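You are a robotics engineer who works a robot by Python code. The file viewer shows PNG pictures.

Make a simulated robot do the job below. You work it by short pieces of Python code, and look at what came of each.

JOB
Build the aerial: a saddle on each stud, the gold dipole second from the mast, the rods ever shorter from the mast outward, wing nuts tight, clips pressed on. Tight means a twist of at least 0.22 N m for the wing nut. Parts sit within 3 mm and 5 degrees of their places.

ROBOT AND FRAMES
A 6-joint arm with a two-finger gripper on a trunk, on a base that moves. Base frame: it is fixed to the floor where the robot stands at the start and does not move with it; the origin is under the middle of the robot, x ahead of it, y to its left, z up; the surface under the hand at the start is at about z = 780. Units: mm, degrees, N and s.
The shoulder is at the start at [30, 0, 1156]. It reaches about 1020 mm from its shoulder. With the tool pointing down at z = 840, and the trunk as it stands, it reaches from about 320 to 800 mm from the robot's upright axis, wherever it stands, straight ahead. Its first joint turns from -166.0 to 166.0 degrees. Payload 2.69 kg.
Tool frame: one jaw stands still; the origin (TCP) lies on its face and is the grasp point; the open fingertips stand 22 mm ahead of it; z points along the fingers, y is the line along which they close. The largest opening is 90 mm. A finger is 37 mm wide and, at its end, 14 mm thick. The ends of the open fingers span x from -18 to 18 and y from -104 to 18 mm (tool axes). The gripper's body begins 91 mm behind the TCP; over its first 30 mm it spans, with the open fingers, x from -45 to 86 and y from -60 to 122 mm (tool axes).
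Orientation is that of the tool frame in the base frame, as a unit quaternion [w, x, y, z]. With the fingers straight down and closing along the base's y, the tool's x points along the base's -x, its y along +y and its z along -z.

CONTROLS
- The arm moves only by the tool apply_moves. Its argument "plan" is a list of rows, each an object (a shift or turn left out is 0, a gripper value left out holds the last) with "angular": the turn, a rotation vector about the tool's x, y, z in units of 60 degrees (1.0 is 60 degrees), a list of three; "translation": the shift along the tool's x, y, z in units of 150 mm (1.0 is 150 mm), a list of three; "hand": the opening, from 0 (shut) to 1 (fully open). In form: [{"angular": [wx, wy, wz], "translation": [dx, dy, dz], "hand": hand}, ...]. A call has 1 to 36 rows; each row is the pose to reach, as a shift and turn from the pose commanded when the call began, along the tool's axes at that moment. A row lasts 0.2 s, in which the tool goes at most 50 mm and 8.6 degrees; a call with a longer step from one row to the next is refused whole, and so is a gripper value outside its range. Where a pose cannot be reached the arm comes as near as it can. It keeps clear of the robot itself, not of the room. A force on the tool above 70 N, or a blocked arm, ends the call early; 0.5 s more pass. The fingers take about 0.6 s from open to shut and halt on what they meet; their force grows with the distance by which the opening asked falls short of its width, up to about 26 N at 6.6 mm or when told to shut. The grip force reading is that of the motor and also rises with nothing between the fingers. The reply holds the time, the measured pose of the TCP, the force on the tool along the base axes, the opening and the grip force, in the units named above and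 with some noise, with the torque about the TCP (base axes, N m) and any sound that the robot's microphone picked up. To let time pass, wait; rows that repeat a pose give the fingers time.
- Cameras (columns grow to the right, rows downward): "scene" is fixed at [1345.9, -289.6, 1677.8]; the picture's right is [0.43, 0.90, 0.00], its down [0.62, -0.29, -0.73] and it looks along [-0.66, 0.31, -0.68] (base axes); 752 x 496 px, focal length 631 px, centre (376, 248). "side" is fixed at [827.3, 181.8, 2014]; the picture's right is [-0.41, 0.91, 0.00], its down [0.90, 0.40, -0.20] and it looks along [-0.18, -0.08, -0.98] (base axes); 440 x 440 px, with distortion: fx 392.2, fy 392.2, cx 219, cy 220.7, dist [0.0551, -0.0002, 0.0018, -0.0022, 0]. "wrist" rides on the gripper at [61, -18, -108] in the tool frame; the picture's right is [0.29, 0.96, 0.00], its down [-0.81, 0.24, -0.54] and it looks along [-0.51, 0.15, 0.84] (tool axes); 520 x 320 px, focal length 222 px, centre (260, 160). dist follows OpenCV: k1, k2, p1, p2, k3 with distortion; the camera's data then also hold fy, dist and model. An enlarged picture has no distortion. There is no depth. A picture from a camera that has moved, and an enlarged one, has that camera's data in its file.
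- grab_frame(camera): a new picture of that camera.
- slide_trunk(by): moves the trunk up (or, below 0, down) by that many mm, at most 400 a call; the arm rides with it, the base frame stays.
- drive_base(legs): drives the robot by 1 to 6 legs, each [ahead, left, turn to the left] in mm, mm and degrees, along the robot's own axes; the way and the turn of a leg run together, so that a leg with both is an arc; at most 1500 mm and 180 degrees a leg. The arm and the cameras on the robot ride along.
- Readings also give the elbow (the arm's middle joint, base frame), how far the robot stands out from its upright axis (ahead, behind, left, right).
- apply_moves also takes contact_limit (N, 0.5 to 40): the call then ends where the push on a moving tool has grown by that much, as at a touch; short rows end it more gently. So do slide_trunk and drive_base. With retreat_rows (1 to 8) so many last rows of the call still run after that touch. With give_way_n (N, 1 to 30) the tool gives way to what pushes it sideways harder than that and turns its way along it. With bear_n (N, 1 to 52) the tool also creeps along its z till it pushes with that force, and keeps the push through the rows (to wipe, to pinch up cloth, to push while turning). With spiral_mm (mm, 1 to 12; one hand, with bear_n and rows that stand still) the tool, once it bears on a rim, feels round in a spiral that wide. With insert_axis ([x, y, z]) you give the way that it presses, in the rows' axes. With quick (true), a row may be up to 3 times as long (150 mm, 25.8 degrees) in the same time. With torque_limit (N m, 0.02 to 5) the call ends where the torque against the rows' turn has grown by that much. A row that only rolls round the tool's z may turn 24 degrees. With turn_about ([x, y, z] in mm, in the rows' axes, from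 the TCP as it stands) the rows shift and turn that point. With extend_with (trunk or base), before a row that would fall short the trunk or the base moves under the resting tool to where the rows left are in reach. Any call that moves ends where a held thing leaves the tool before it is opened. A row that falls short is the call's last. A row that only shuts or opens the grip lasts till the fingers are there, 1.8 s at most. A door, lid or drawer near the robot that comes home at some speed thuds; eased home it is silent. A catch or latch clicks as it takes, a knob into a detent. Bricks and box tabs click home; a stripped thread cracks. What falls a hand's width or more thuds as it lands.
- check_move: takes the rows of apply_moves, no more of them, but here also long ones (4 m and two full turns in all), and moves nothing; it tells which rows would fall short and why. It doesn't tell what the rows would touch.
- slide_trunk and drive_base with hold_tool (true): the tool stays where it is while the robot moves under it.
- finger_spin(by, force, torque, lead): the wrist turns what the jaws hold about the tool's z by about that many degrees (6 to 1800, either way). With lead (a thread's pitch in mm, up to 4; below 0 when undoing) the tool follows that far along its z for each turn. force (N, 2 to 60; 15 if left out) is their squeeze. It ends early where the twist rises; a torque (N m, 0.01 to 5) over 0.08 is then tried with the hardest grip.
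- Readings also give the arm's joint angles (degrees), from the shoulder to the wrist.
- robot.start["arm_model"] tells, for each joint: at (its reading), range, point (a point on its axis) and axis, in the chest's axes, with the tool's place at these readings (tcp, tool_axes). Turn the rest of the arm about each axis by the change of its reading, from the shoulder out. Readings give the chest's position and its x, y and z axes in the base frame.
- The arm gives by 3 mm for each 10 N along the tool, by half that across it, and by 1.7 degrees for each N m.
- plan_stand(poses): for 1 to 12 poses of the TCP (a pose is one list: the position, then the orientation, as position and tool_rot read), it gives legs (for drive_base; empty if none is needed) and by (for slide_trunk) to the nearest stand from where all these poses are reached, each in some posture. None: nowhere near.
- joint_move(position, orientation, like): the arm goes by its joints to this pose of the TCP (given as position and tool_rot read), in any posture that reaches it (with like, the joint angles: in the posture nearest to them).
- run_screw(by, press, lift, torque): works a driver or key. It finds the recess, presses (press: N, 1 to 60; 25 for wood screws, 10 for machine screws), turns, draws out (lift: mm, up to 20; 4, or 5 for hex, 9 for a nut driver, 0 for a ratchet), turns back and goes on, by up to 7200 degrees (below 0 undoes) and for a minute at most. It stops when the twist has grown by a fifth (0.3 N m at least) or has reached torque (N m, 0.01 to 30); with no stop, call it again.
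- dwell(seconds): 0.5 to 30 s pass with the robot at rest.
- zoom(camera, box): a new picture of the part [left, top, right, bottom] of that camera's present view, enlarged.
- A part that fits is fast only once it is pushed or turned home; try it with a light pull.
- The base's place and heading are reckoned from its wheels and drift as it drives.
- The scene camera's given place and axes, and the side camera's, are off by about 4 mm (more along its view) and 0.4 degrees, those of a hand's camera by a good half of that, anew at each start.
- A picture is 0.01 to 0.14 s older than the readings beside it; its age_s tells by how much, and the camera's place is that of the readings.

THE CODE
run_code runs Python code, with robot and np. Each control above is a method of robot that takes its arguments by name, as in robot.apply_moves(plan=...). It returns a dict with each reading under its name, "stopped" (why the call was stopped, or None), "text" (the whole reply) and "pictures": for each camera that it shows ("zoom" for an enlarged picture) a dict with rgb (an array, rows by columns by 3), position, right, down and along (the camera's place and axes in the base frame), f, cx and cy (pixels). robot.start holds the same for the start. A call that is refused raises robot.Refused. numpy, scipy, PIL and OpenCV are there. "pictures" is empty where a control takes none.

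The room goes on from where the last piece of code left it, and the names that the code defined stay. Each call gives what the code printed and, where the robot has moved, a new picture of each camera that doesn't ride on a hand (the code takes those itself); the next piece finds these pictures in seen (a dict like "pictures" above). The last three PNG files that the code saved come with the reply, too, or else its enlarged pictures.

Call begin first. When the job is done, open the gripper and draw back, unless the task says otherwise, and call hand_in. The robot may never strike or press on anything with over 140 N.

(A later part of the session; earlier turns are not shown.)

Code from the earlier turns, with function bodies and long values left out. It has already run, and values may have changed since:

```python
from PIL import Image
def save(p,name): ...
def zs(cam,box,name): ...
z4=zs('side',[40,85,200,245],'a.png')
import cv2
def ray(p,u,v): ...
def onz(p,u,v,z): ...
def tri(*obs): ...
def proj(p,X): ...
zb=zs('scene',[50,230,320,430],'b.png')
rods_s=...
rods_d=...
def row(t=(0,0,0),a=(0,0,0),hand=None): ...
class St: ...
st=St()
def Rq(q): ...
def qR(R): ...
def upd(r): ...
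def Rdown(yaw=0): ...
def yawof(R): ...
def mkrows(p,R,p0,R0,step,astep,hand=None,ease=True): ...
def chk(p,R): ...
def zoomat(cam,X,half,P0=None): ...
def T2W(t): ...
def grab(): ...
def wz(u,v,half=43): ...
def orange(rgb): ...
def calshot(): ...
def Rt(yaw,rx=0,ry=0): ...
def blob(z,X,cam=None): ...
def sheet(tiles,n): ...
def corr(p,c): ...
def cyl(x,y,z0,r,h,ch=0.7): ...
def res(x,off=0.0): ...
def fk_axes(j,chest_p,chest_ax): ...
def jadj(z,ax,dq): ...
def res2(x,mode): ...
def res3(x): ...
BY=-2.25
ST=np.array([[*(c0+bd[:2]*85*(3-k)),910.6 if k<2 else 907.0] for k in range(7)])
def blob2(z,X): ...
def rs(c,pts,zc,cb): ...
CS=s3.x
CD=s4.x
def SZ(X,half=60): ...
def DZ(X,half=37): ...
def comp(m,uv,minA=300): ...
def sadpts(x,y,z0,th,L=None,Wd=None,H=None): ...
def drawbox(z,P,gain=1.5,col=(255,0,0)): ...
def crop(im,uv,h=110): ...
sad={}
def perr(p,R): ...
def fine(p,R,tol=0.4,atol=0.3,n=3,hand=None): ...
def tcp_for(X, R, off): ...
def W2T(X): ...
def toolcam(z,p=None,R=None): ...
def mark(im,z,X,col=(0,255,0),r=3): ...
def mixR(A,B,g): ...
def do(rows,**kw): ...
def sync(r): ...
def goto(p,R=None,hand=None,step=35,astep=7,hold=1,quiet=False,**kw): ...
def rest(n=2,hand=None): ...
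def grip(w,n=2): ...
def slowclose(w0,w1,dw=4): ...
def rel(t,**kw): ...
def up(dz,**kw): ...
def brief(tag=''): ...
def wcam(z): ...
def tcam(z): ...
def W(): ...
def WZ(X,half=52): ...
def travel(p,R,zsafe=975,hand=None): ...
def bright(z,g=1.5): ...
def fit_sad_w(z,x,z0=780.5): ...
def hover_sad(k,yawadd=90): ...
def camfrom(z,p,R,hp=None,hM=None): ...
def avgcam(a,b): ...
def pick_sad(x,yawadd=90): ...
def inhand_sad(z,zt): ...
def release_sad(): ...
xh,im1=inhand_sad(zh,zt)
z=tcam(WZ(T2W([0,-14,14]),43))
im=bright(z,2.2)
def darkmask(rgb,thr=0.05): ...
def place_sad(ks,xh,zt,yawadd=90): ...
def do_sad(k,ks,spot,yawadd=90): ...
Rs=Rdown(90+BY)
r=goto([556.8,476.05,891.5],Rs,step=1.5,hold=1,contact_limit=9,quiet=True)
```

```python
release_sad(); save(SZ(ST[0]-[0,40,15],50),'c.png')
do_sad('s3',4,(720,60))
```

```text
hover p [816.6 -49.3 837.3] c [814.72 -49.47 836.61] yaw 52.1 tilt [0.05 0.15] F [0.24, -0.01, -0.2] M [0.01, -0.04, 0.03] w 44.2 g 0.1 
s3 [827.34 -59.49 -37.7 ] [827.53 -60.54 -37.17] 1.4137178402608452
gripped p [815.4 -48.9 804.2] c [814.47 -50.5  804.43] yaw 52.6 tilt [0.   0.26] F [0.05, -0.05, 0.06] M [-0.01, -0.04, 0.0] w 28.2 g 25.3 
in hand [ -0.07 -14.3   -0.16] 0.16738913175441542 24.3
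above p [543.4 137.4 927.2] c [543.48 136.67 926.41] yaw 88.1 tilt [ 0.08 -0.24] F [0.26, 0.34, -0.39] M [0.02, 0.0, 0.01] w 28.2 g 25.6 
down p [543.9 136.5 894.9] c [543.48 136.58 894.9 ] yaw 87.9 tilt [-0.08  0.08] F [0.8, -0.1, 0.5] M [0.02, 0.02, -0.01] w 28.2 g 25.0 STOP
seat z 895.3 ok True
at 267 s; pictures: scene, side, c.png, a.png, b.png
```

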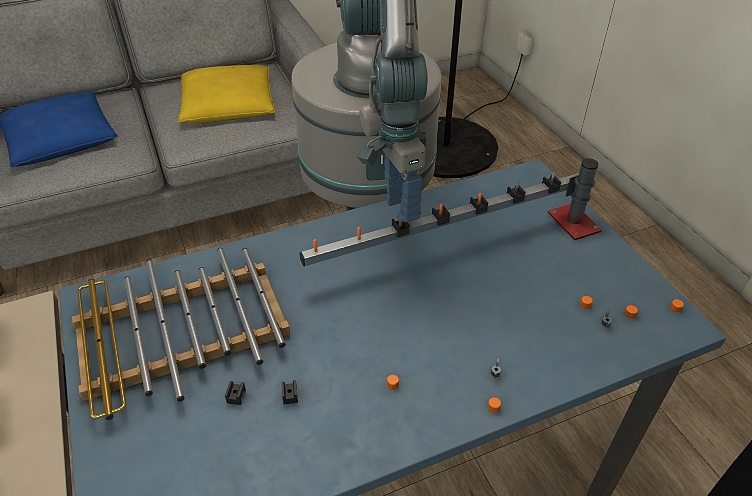

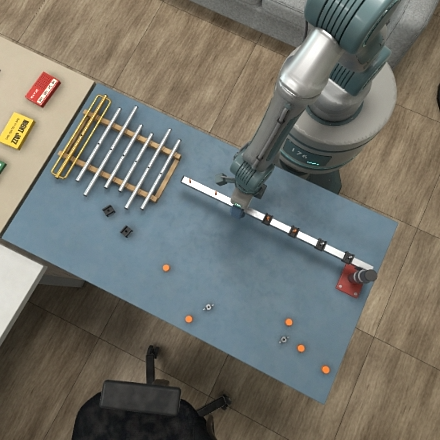

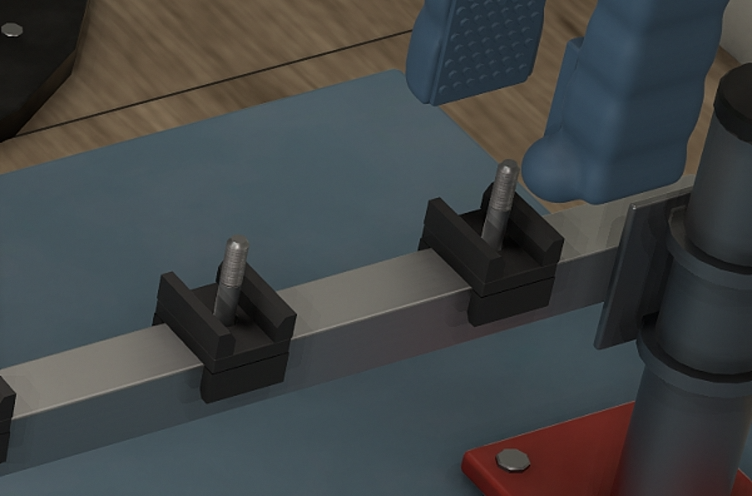

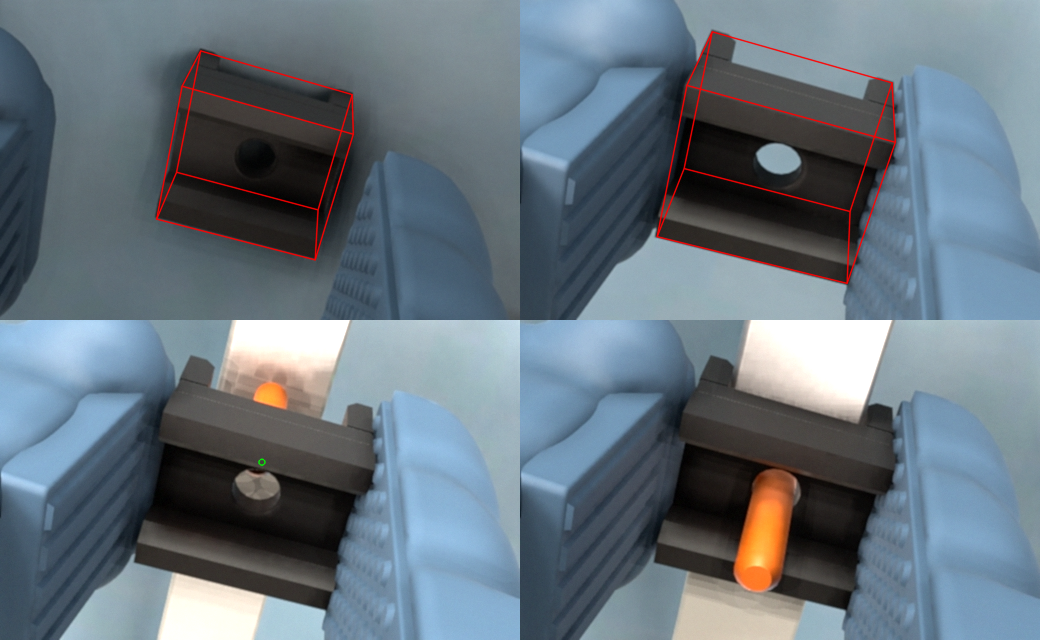

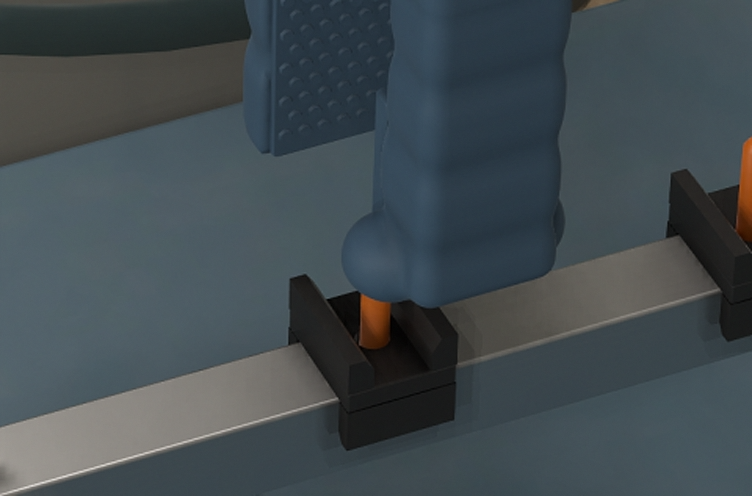

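```python
ZB=corr(zb,CS); Z4=corr(z4,CD); rods={}
for nm,a,b in zip(['dip','R1','R2','R3','R4','R5','R6'],rods_s,rods_d):
    P=[tri((ZB,*x),(Z4,*y)) for x,y in zip(a,b)]
    rods[nm]=[p[0] for p in P]; print(nm,P[0][0],P[1][0],P[2][0],P[1][1],np.linalg.norm(P[0][0]-P[2][0]),np.degrees(np.arctan2(*(P[2][0]-P[0][0])[1::-1])))
do_sad('s2',5,(740,20))
```

```text
dip [ 382.51 -422.4   814.81] [ 536.78 -430.38  814.8 ] [ 693.96 -436.77  810.51] [0.32 0.32] 311.8063021022703 -2.642066665011826
R1 [ 402.9  -360.9   813.68] [ 539.69 -367.48  815.5 ] [ 678.86 -371.87  812.02] [0.74 0.74] 276.1913061377332 -2.276435989219049
R2 [ 374.83 -315.16  813.36] [ 541.85 -322.51  815.98] [ 709.64 -329.08  812.19] [0.15 0.15] 335.0986426300445 -2.380324215235976
R3 [ 427.33 -272.2   815.56] [ 543.39 -277.99  816.21] [ 661.97 -282.45  812.04] [0.14 0.14] 234.8869772600989 -2.5020053568607423
R4 [ 436.9  -228.5   813.27] [ 544.54 -233.39  815.45] [ 653.1  -236.88  812.05] [0.03 0.03] 216.36452380332673 -2.219701256986252
R5 [ 398.7  -181.77  812.82] [ 546.93 -188.31  816.04] [ 694.83 -193.41  812.54] [0.09 0.09] 296.3626746108885 -2.250629576774745
R6 [ 422.35 -137.84  815.29] [ 547.91 -143.6   815.9 ] [ 675.13 -147.96  810.4 ] [0.04 0.04] 253.0292339465615 -2.292355953988903
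hover p [ 742.7 -161.   836.5] c [ 742.33 -161.15  836.5 ] yaw 72.6 tilt [0.28 0.2 ] F [0.37, 0.27, -0.37] M [-0.04, 0.0, 0.0] w 44.5 g 0.1 
s2 [ 757.9  -165.98  -17.08] [ 757.61 -166.01  -16.56] 0.31871122225839243
gripped p [ 742.6 -161.7  805.1] c [ 741.97 -161.27  804.58] yaw 73.3 tilt [ 0.16 -0.02] F [0.03, 0.03, 0.09] M [0.0, -0.02, 0.02] w 28.3 g 25.5 
in hand [ -0.15 -14.3   -0.3 ] 0.15911298659737536 24.3
above p [539.5  51.4 927.2] c [540.07  51.54 926.41] yaw 87.9 tilt [0.   0.16] F [0.05, -0.06, 0.06] M [0.01, -0.02, 0.0] w 28.3 g 25.3 
down p [540.5  52.2 894.4] c [540.14  51.55 894.4 ] yaw 88.1 tilt [0.   0.16] F [-0.2, 2.1, 0.2] M [0.03, -0.02, 0.05] w 28.3 g 24.8 STOP
seat z 895.3 ok True
at 295 s; pictures: scene, side, a.png, b.png
```

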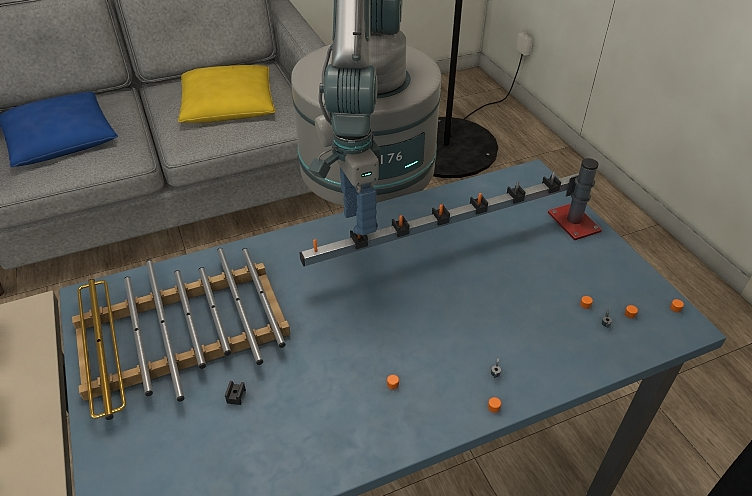

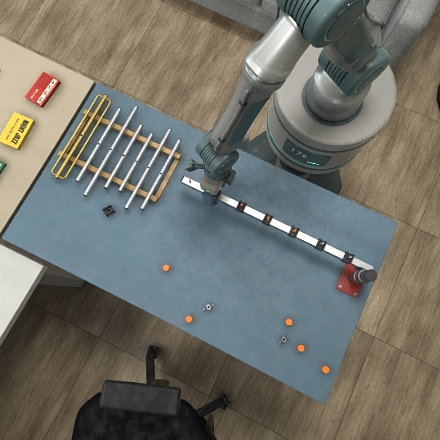

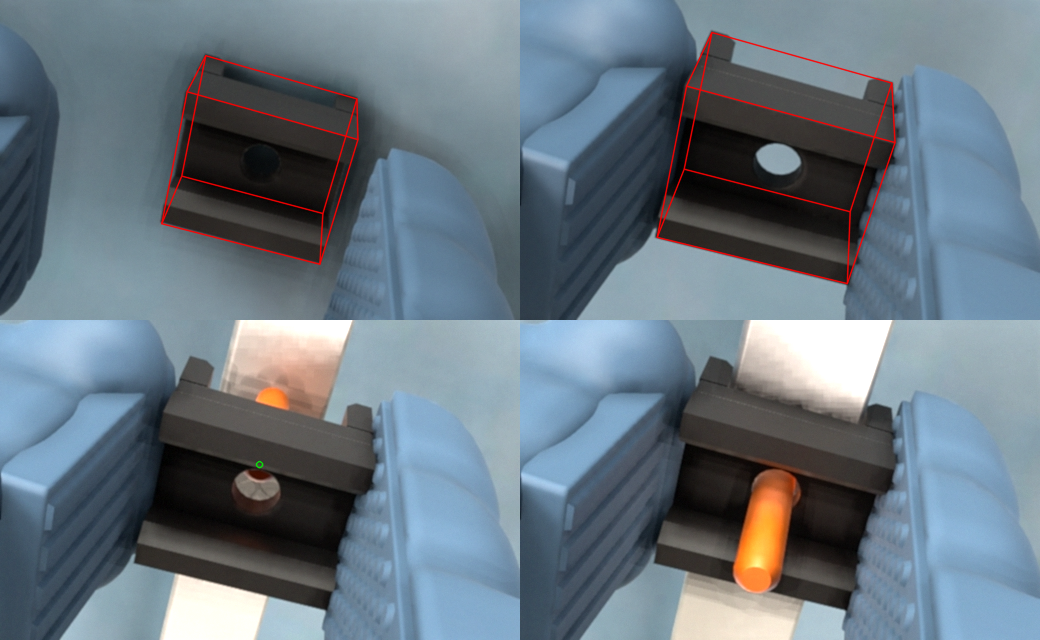

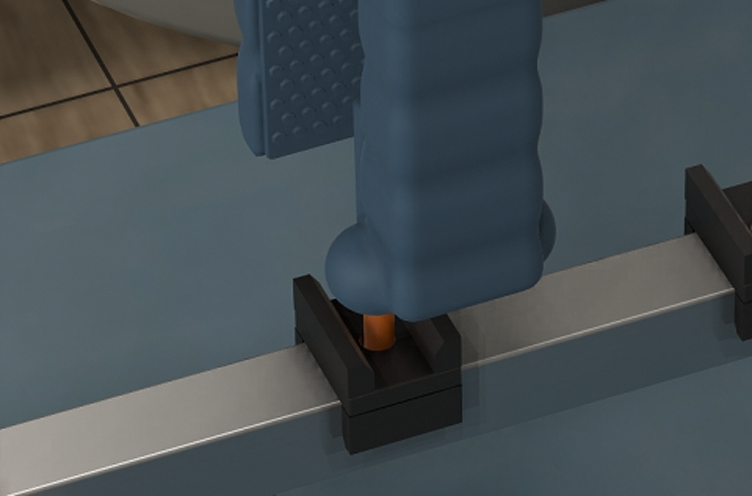

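```python
do_sad('s1',6,(740,-20))
```

```text
hover p [ 707.9 -240.   835.2] c [ 707.44 -238.29  836.31] yaw 57.5 tilt [ 0.01 -0.26] F [-0.04, 0.08, 0.12] M [-0.02, -0.02, 0.01] w 44.2 g 0.1 
s1 [ 721.1  -246.88  -32.87] [ 719.81 -247.73  -33.03] 0.26668007858524745
gripped p [ 705.8 -238.8  803.9] c [ 706.03 -238.8   804.45] yaw 56.9 tilt [0. 0.] F [-0.14, 0.17, 0.12] M [-0.02, 0.01, 0.0] w 28.5 g 25.2 
in hand [ -1.44 -14.36   0.14] 0.18034466379850503 24.3
above p [535.5 -35.6 925.1] c [536.56 -34.77 926.16] yaw 87.9 tilt [0.   0.16] F [0.3, 0.02, -0.11] M [0.01, -0.01, 0.0] w 28.5 g 25.7 
down p [537.4 -33.9 894.8] c [536.69 -34.67 894.79] yaw 87.9 tilt [0. 0.] F [0.8, 0.1, 1.5] M [-0.01, 0.0, 0.02] w 28.5 g 25.5 STOP
seat z 895.3 ok True
at 322 s; pictures: scene, side, a.png, b.png
```

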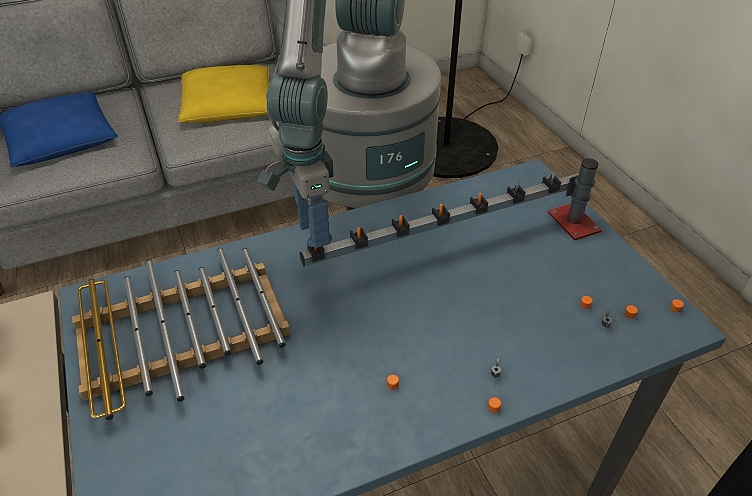

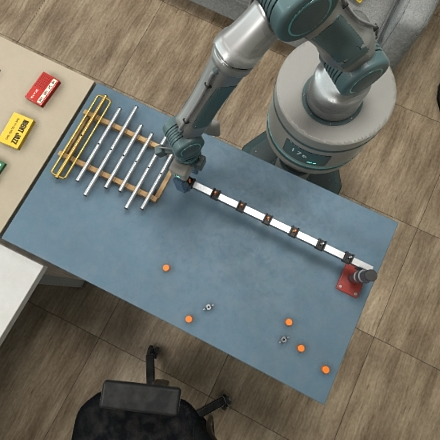

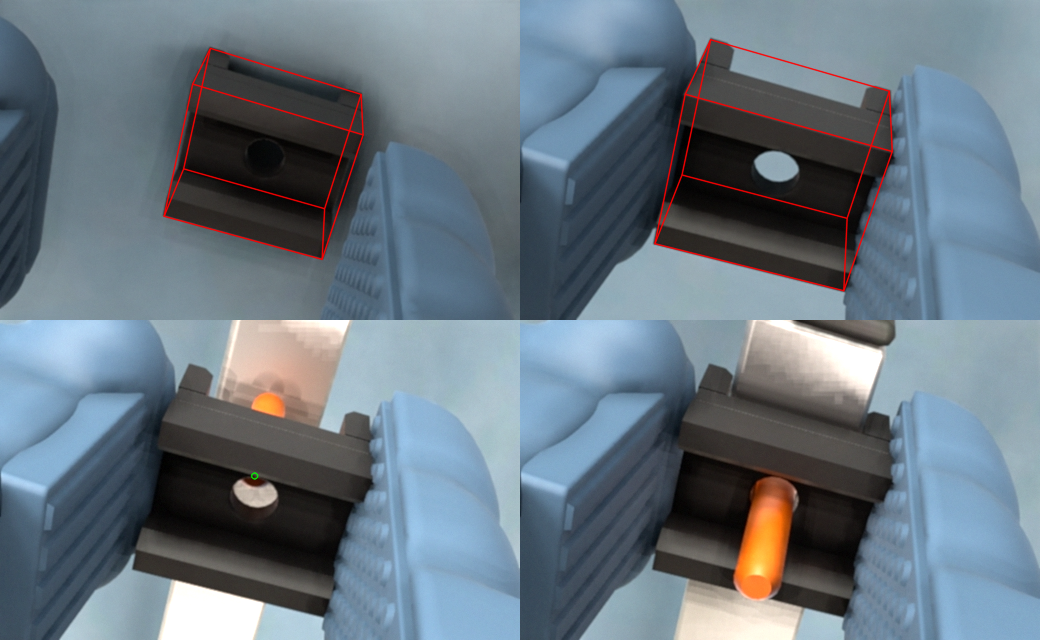

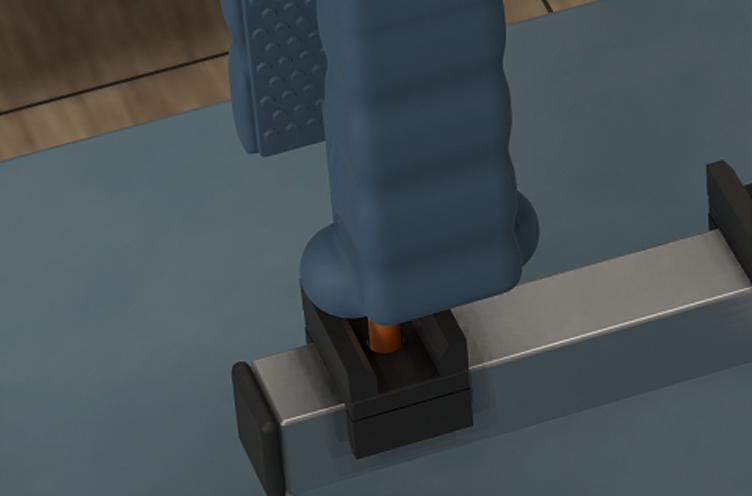

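```python
up(50,hold=0)
Rr=Rdown(-2.4)
goto([600,-200,980],Rr,hand=55/90)
print(chk([580,-409,820],Rr)['text'])
goto([578,-400,900],Rr,hold=2); brief(); print(st.r['joint angles'])
wa=W(); za_=WZ(rods['dip'][1],110); Image.fromarray(za_['rgb']).resize((1040,640)).save('a.png')
Image.fromarray(wa['rgb']).resize((1040,640)).save('b.png')
```

```text
every row is in reach
 p [ 579.3 -398.8  901.1] c [ 578.19 -399.83  900.16] yaw -2.2 tilt [0.23 0.11] F [-0.01, -0.81, 0.06] M [0.03, -0.03, -0.05] w 54.7 g 0.1 
[58.9, 70.7, 0.0, 42.4, 0.1, 66.7, -56.4]
at 328 s; pictures: scene, side, a.png, b.png
```

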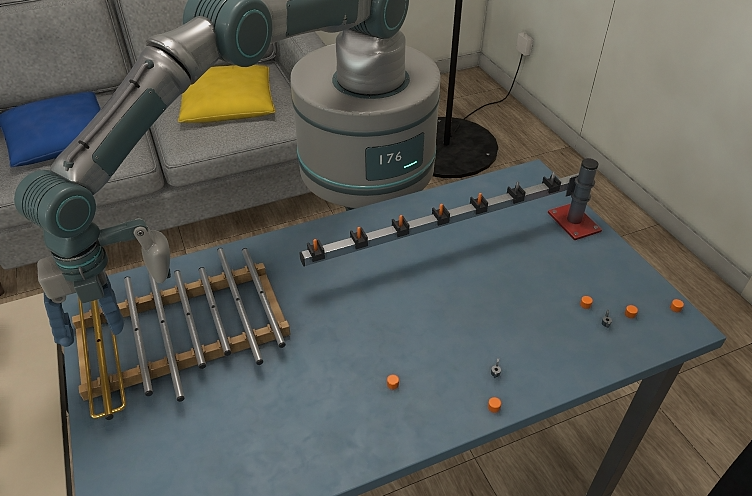

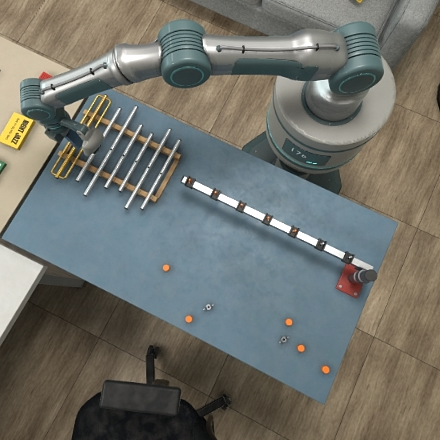

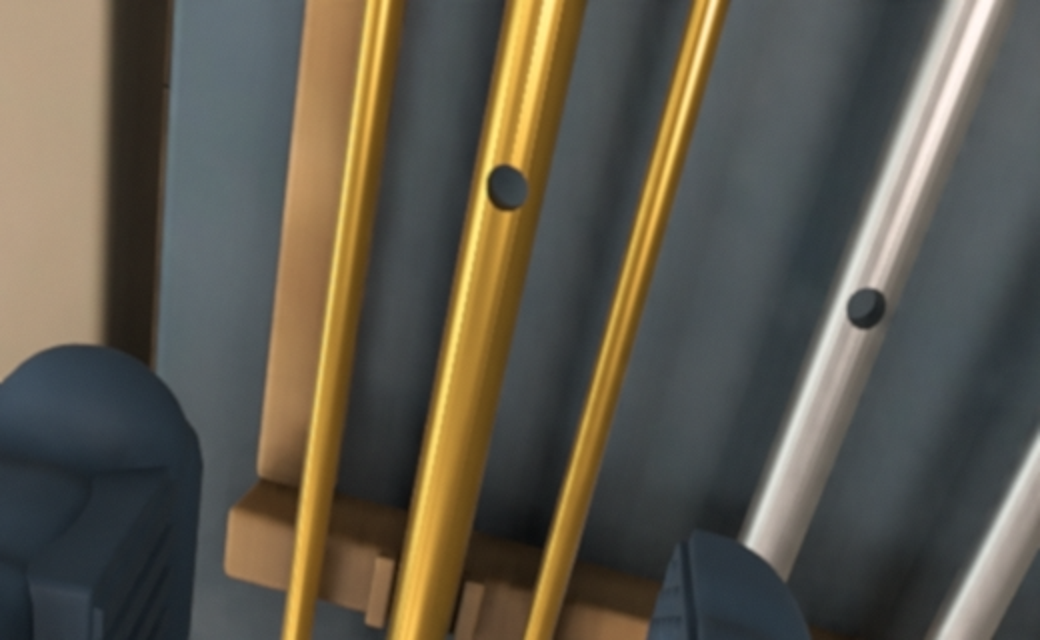

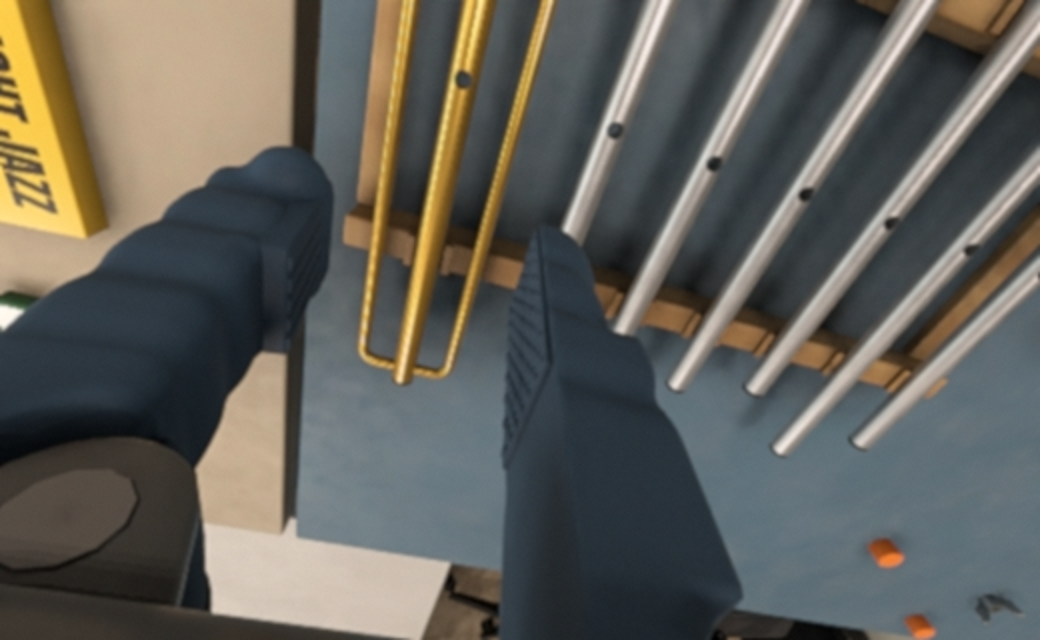

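```python
def P2(z,u,v,zz): return onz(z,u/2,v/2,zz)
print('hole',P2(za_,508,187,815.5),'R1 hole',P2(za_,866,308,815.5))
for v,us in [(20,(362,400,502,583,690,722)),(450,(306,337,419,487,572,600))]:
    print([P2(za_,u,v,810.5)[:2] for u in us])
print('rail top inner',P2(za_,229,510,804),P2(za_,226,570,804),P2(za_,600,604,804),'peg',P2(za_,385,558,811),P2(za_,375,625,811))
print('side bar',P2(za_,258,470,788),P2(za_,306,0,788))
goto([610,-350,880],Rdown(40),hold=2)
zb_=WZ(rods['dip'][1]+[35,0,0],110); Image.fromarray(zb_['rgb']).resize((1040,640)).save('a.png')
zs_=SZ([600,-420,805],45); save(zs_,'b.png')
```

```text
hole [ 535.64 -432.5   815.5 ] R1 hole [ 538.33 -369.6   815.5 ]
[array([ 519.3 , -459.03]), array([ 517.83, -453.33]), array([ 513.89, -438.04]), array([ 510.75, -425.89]), array([ 506.61, -409.84]), array([ 505.37, -405.04])]
[array([ 588.76, -461.85]), array([ 587.3 , -456.18]), array([ 583.44, -441.19]), array([ 580.23, -428.75]), array([ 576.23, -413.2 ]), array([ 574.91, -408.08])]
rail top inner [ 607.17 -477.38  804.  ] [ 620.45 -477.39  804.  ] [ 608.54 -400.37  804.  ] peg [ 606.42 -444.68  811.  ] [ 621.62 -444.88  811.  ]
side bar [ 603.7  -476.68  788.  ] [ 519.1 -473.6  788. ]
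at 330 s; pictures: scene, side, a.png, b.png
```

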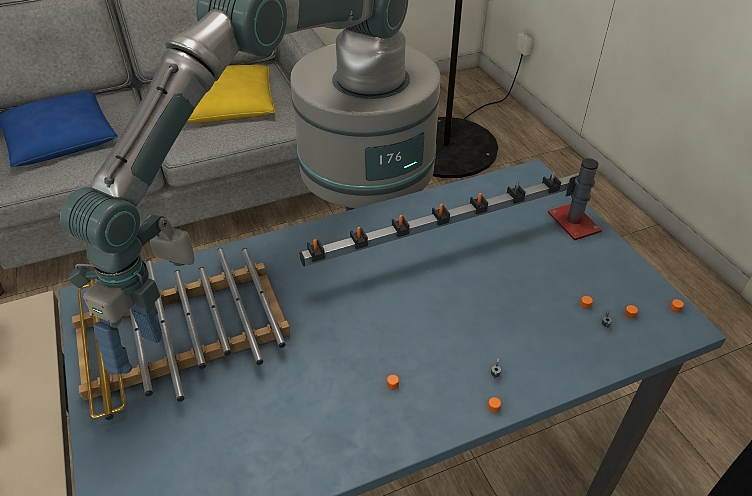

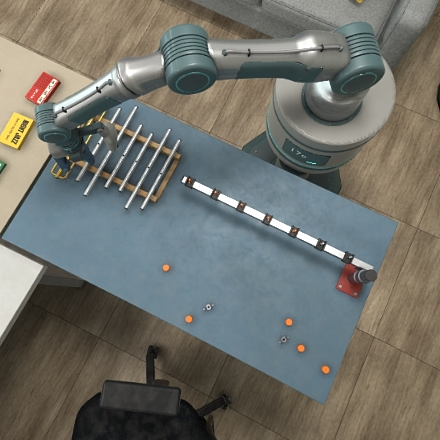

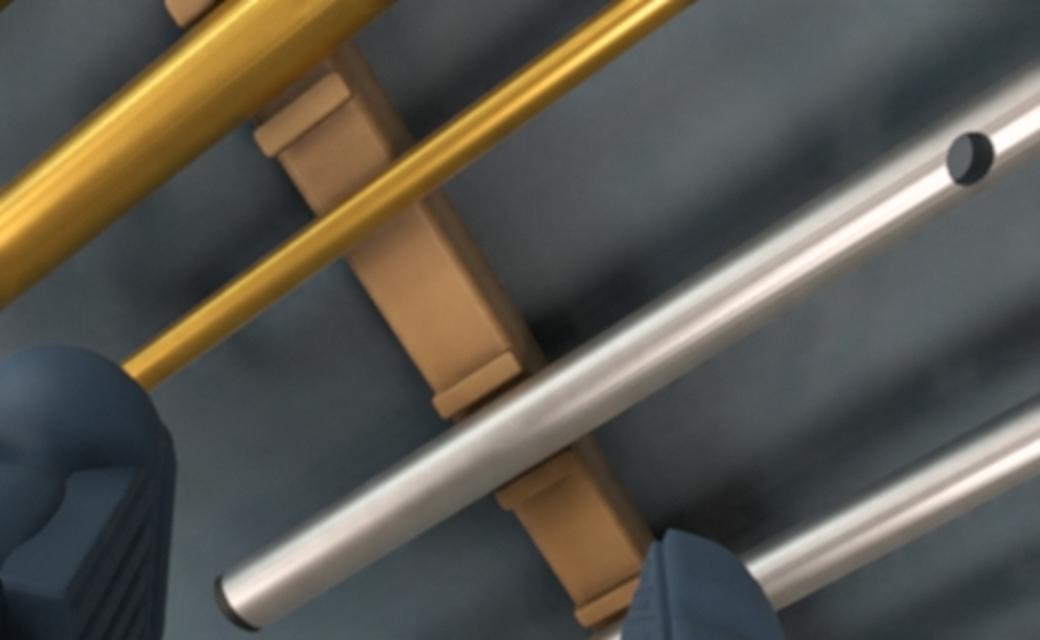

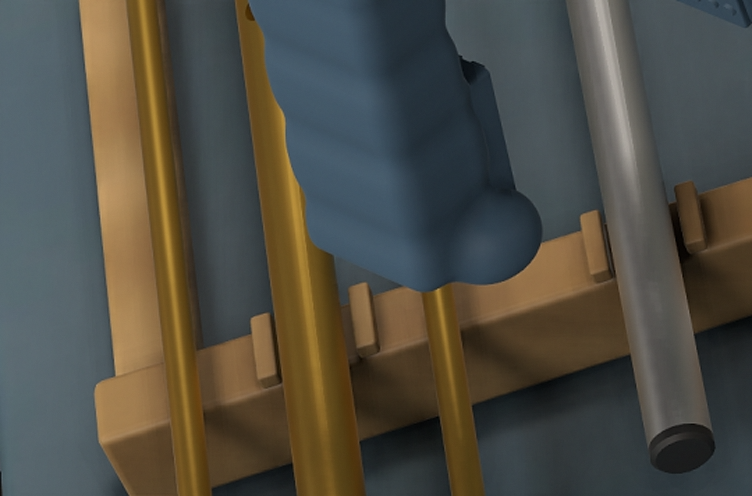

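```python
def plane(z,a,b,sc=2):
    o,d1=ray(z,a[0]/sc,a[1]/sc); _,d2=ray(z,b[0]/sc,b[1]/sc); n=np.cross(d1,d2); n/=np.linalg.norm(n); return n,n@o
def line_at(p1,p2,x):
    return np.linalg.solve(np.array([p1[0],p2[0],[1,0,0]]),[p1[1],p2[1],x])
goto([570,-470,900],Rdown(-50),hold=2)
zc_=WZ(rods['dip'][1]+[0,0,0],110); Image.fromarray(zc_['rgb']).resize((1040,640)).save('a.png'); brief()
pr=line_at(plane(za_,(706,20),(586,450)),plane(zb_,(652,0),(137,377)),600); print(pr)
pt_=line_at(plane(za_,(542.5,20),(453,450)),plane(zb_,(320,0),(0,250)),600); print(pt_)
```

```text
cmd off [16.9 42.8 -7. ]
 p [ 586.9 -427.2  893. ] c [ 586.9 -427.2  893. ] yaw -15.7 tilt [0.02 0.11] F [0.0, -0.9, 0.5] M [-0.03, -0.02, 0.0] w 55.8 g 0.0 
[ 600.   -410.94  787.55]
[ 600.   -437.98  784.65]
at 333 s; pictures: scene, side, a.png
```

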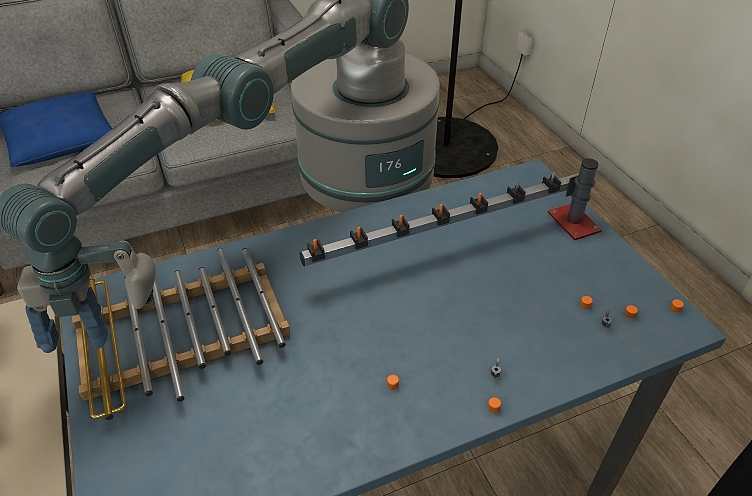

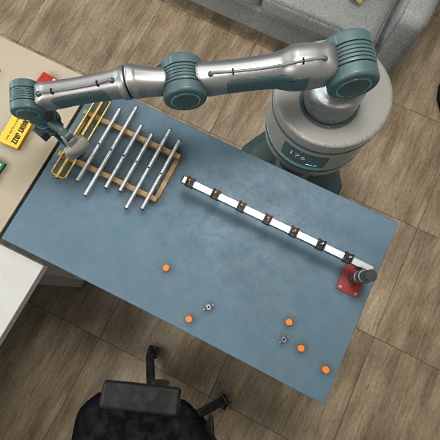

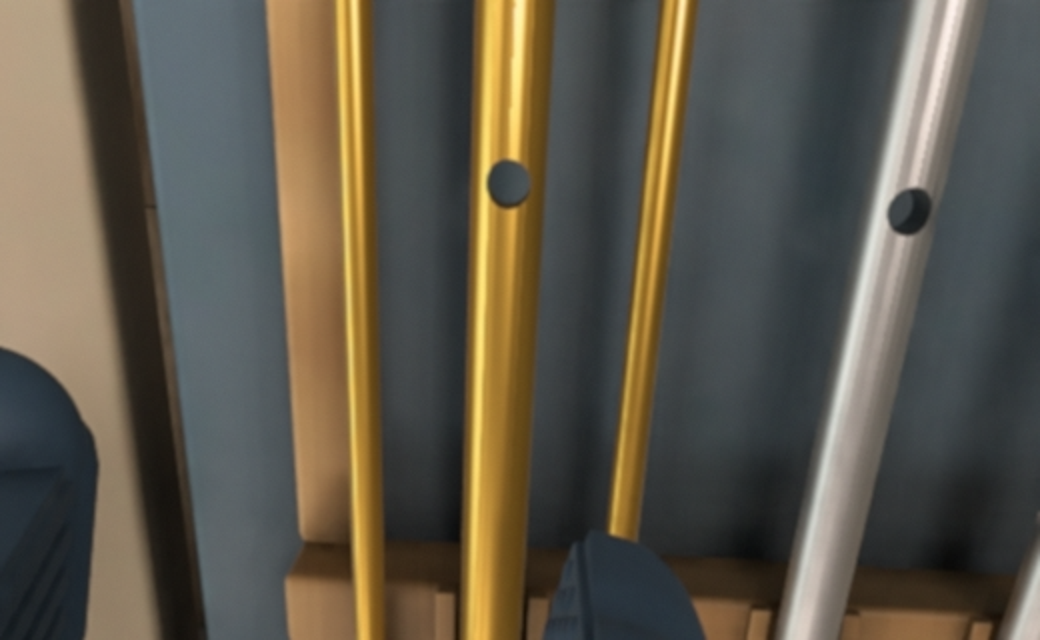

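```python
print(st.r['text'])
goto([570,-380,900],Rr,hold=2); brief()
goto([560,-340,900],Rr,hold=2); brief()
zb_=WZ(rods['dip'][1]+[0,0,0],110); Image.fromarray(zb_['rgb']).resize((1040,640)).save('a.png')
print(st.r['text'])
```

```text
clock: 332.6
position: [586.9, -427.2, 893.0]
tool_rot: [0.0, 0.137, 0.991, 0.001]
force: [0.0, -0.9, 0.5]
moment: [-0.03, -0.02, 0.0]
width: 55.8
grasp_force: 0.0
joint angles: [59.4, 83.3, 0.0, 14.1, 0.1, 82.4, -43.6]
elbow: [389.3, -101.0, 1140.4]
out of reach, approached as far as the arm can: row 9 (row 9: the arm is stretched; short by 10.0 mm and 6.0 degrees)
joints allow a turn about the tool's z of: [210.0, -120.0]
trunk travel left (down, up): [-225.0, 315.0]
robot x, y, heading: [152.7, 248.6, 0.0]
stands out: [519.0, 270.0, 270.0, 754.0]
chest position: [156.1, 246.4, 1136.1]
chest axes: [[1.0, 0.0039, -0.0026], [-0.0039, 1.0, 0.0037], [0.0026, -0.0037, 1.0]]
 p [ 568.  -379.5  898.4] c [ 569.   -379.75  899.2 ] yaw -2.4 tilt [ 0.22 -0.46] F [-0.12, 0.37, -0.48] M [0.05, 0.0, 0.01] w 55.8 g 0.1 
 p [ 559.4 -337.1  900.8] c [ 559.8  -339.03  900.27] yaw -2.4 tilt [0.   0.11] F [0.04, 0.65, -0.01] M [-0.02, 0.01, 0.02] w 55.8 g 0.0 
clock: 334.8
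position: [559.4, -337.1, 900.8]
tool_rot: [0.0, 0.021, 1.0, 0.001]
force: [0.6, -0.2, -0.6]
mean force: [0.04, 0.65, -0.01]
moment: [-0.02, 0.01, 0.02]
width: 55.8
grasp_force: 0.0
joint angles: [57.6, 57.4, 0.0, 67.2, 0.0, 55.3, -54.9]
elbow: [379.4, -56.7, 1322.5]
joints allow a turn about the tool's z of: [220.0, -110.0]
trunk travel left (down, up): [-205.0, 335.0]
robot x, y, heading: [152.7, 248.6, 0.0]
stands out: [466.0, 270.0, 270.0, 664.0]
chest position: [156.0, 246.9, 1136.1]
chest axes: [[1.0, 0.0039, -0.0025], [-0.0039, 1.0, 0.0032], [0.0025, -0.0032, 1.0]]
at 335 s; pictures: scene, side, a.png
```

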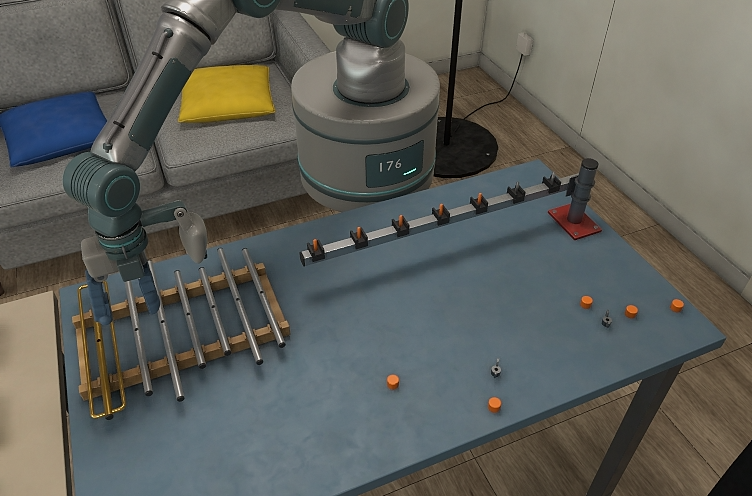

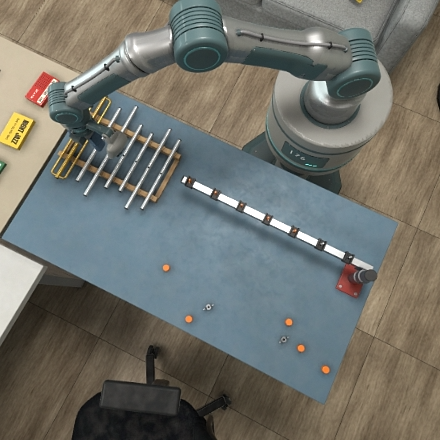

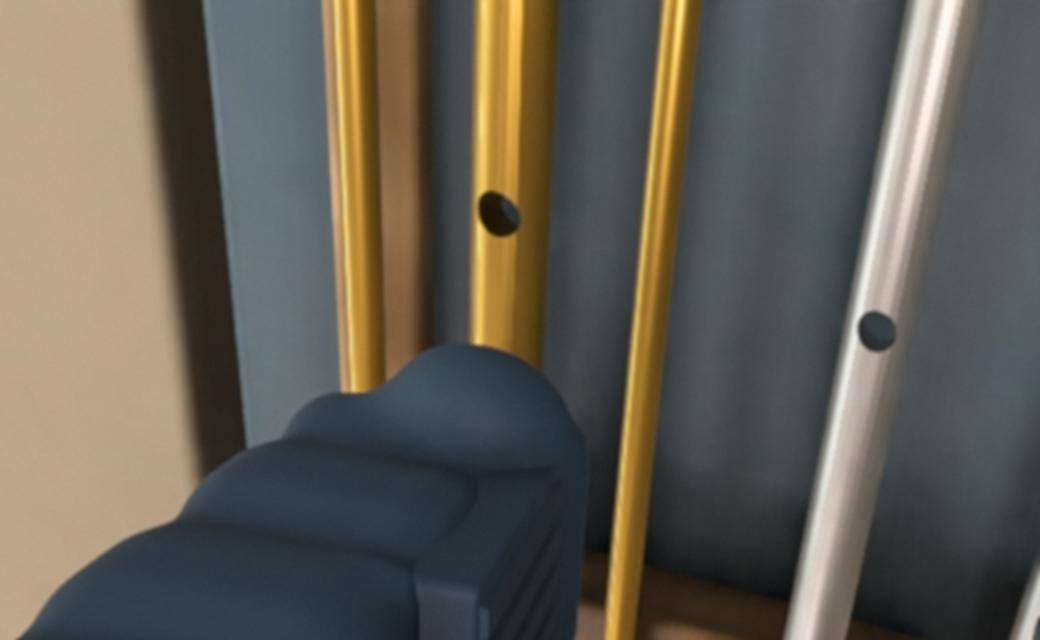

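```python
for nm,a,b in [('left',((381,20),(321.5,450)),((354,0),(365,385))),('tube',((542.5,20),(453,450)),((516,0),(506,340))),('right',((706,20),(586,450)),((681,0),(623,635)))]:
    print(nm,line_at(plane(za_,*a),plane(zb_,*b),550))
print(tri((za_,254,93.5),(zb_,249.5,106.5),(zc_,254.5,91.5)))
print(tri((za_,433,154),(zb_,438.5,165.5),(zc_,454.5,105.5)))
```

```text
left [ 550.   -456.81  813.68]
tube [ 550.   -433.42  812.51]
right [ 550.   -409.47  810.8 ]
(array([ 535.52, -432.09,  818.74]), array([0.23, 0.05, 0.18]))
(array([ 538.27, -369.95,  818.15]), array([0.34, 0.07, 0.28]))
at 335 s; pictures: none, as the robot has not moved
```

```python
Rr=Rdown(-2.35)
pg=tcp_for([535.6,-432.3,816],Rr,[41,-28.8,0]); print(pg, chk(pg,Rr)['text'])
goto(pg+[0,0,50],Rr,hand=62/90,hold=2); brief()
z=WZ([555,-432,812],110); i0=bright(z,1.2)
r=goto(pg,Rr,step=4,hold=1,contact_limit=4); brief()
z=WZ([555,-432,812],110); i1=bright(z,1.2)
sheet([i0,i1],2).save('a.png'); save(SZ([580,-430,815],45),'b.png')
```

```text
[ 577.75 -405.21  816.  ] every row is in reach
 p [ 576.8 -403.2  867.3] c [ 577.51 -404.7   866.33] yaw -2.4 tilt [-0.11  0.23] F [0.09, -0.33, 0.15] M [-0.03, 0.0, 0.0] w 62.5 g 0.1 
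 p [ 575.4 -403.6  815.3] c [ 577.28 -404.88  815.86] yaw -2.4 tilt [-0.11  0.12] F [-0.5, -0.1, 0.4] M [0.03, 0.03, -0.01] w 62.5 g 0.1
at 340 s; pictures: scene, side, a.png, b.png
```

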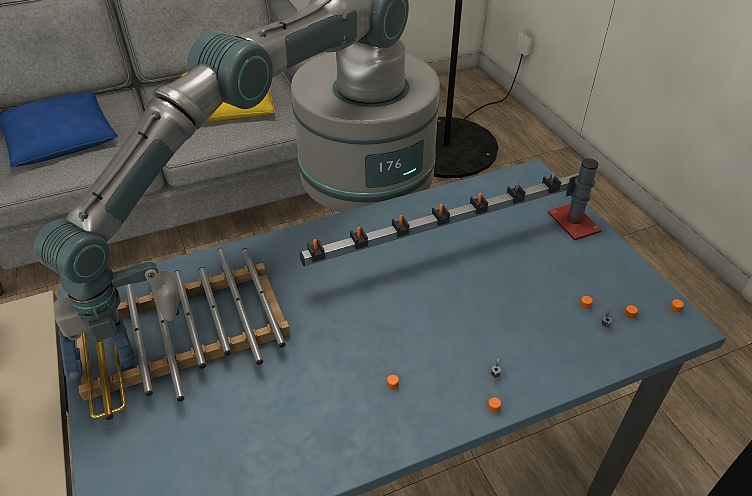

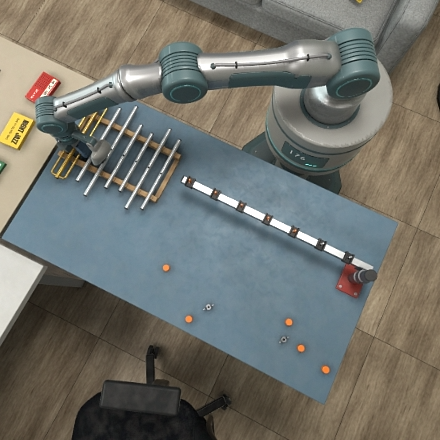

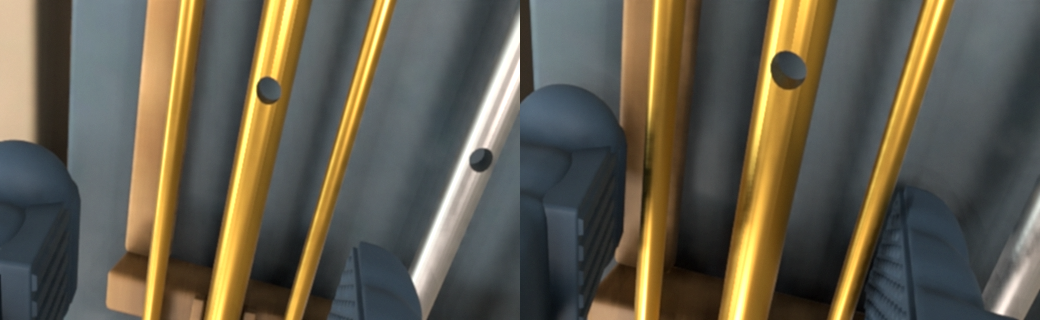

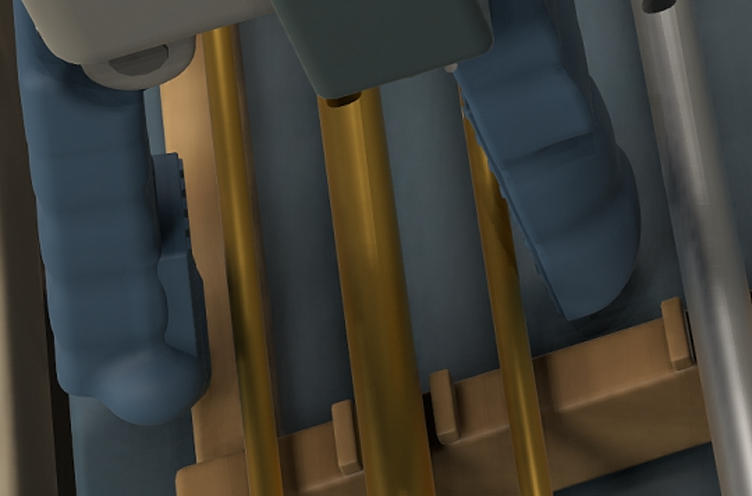

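```python
t=tcam(z); a=onz(t,417,2,5.0); b=onz(t,326,318,5.0); print(a,b)
gap=-(b[1]+2.6); print('gap',gap)
rel([0,-(gap-0.4),0],hold=1)
slowclose(62,44,dw=3.1); brief('gripped')
z=WZ([555,-432,812],110); i0=bright(z,1.2)
r=up(25,step=3,hold=3,contact_limit=6); brief('lifted')
z=WZ(T2W([20,-26,4]),110); i1=bright(z,1.2)
sheet([i0,i1],2).save('a.png'); save(SZ([540,-430,835],110),'b.png')
```

```text
[58.17 -6.05  5.  ] [-16.57  -4.08   5.  ]
gap 1.483992598777705
gripped p [ 576.6 -406.8  815.2] c [ 577.23 -405.97  815.86] yaw -2.4 tilt [ 0.23 -0.  ] F [0.1, -2.25, 0.11] M [-0.03, -0.07, 0.01] w 50.7 g 25.5 
lifted p [ 576.9 -404.3  840.2] c [ 577.18 -405.69  840.75] yaw -2.4 tilt [-0.   -0.23] F [-0.5, -0.57, -1.04] M [0.02, -0.02, 0.02] w 50.7 g 25.2
at 345 s; pictures: scene, side, a.png, b.png
```

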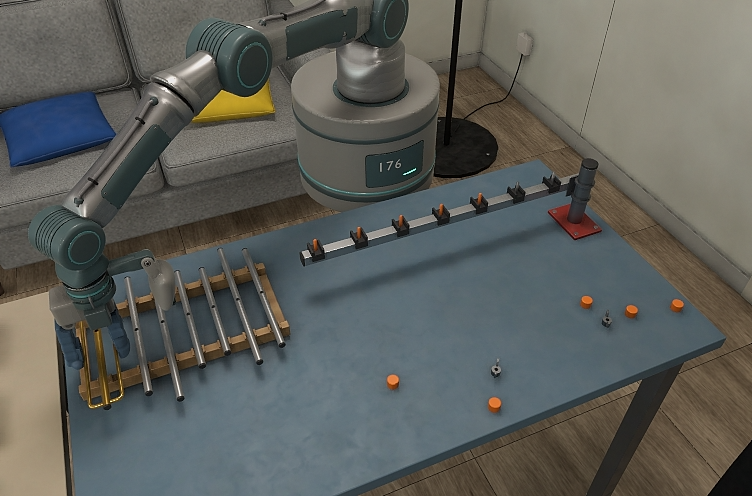

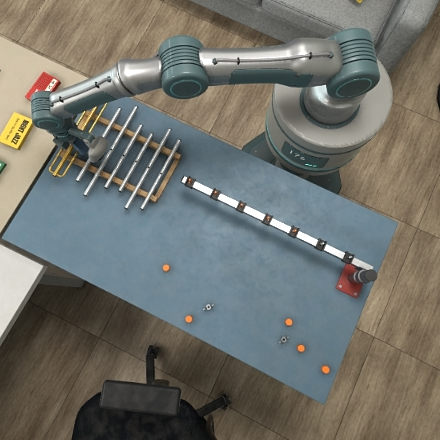

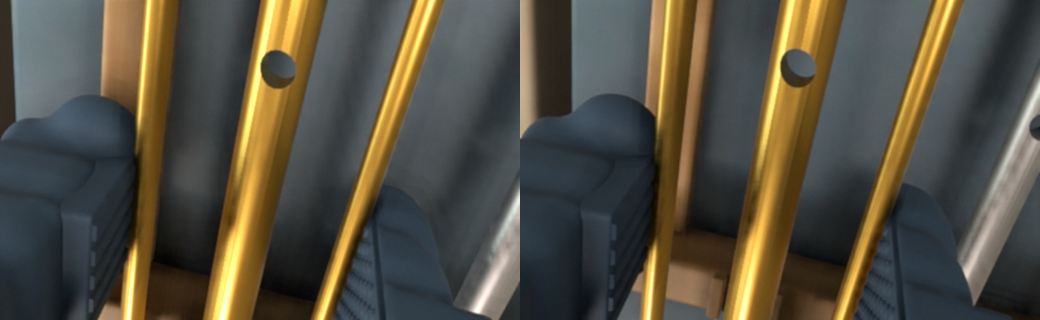

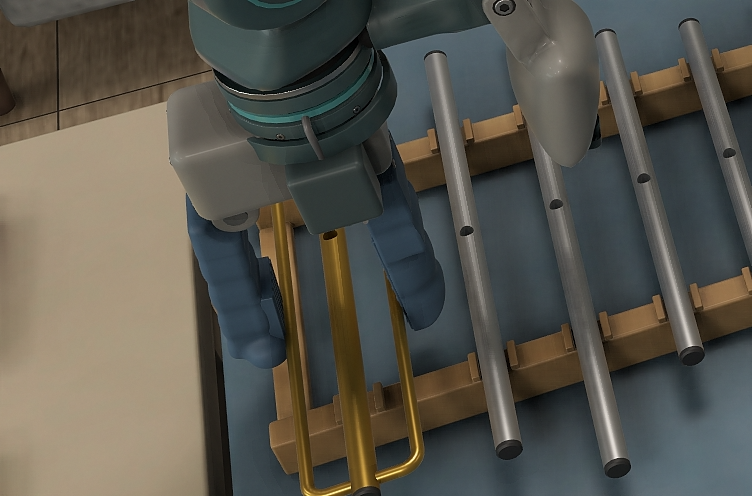

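```python
up(60,step=15,hold=0); goto([640,-250,980],Rr,step=25,hold=0); goto([760,130,960],Rr,step=25,hold=3); brief()
zh=tcam(WZ(T2W([41,-26,4]),43)); Image.fromarray(zh['rgb']).resize((1040,640),Image.BICUBIC).save('a.png')
zh2=tcam(WZ(T2W([20,-26,4]),110))
zs1=SZ(T2W([-105,-26,4]),40); zs2=SZ(T2W([190,-26,4]),40)
def gridmark(z,pts,g=1.2):
    im=bright(z,g); mark(im,z,np.array(pts),r=2); return im
sheet([gridmark(zs1,[T2W([-114,-26,4]),T2W([-90,-2,4]),T2W([-90,-50,4])]),gridmark(zs2,[T2W([196,-26,4]),T2W([172,-2,4]),T2W([172,-50,4])])],2).save('b.png')
```

```text
p [759.2 131.1 959.5] c [759.9  130.14 959.94] yaw -2.4 tilt [-0.   -0.23] F [0.02, 0.21, -1.33] M [0.07, -0.07, 0.0] w 50.7 g 25.6
at 353 s; pictures: scene, side, a.png, b.png
```

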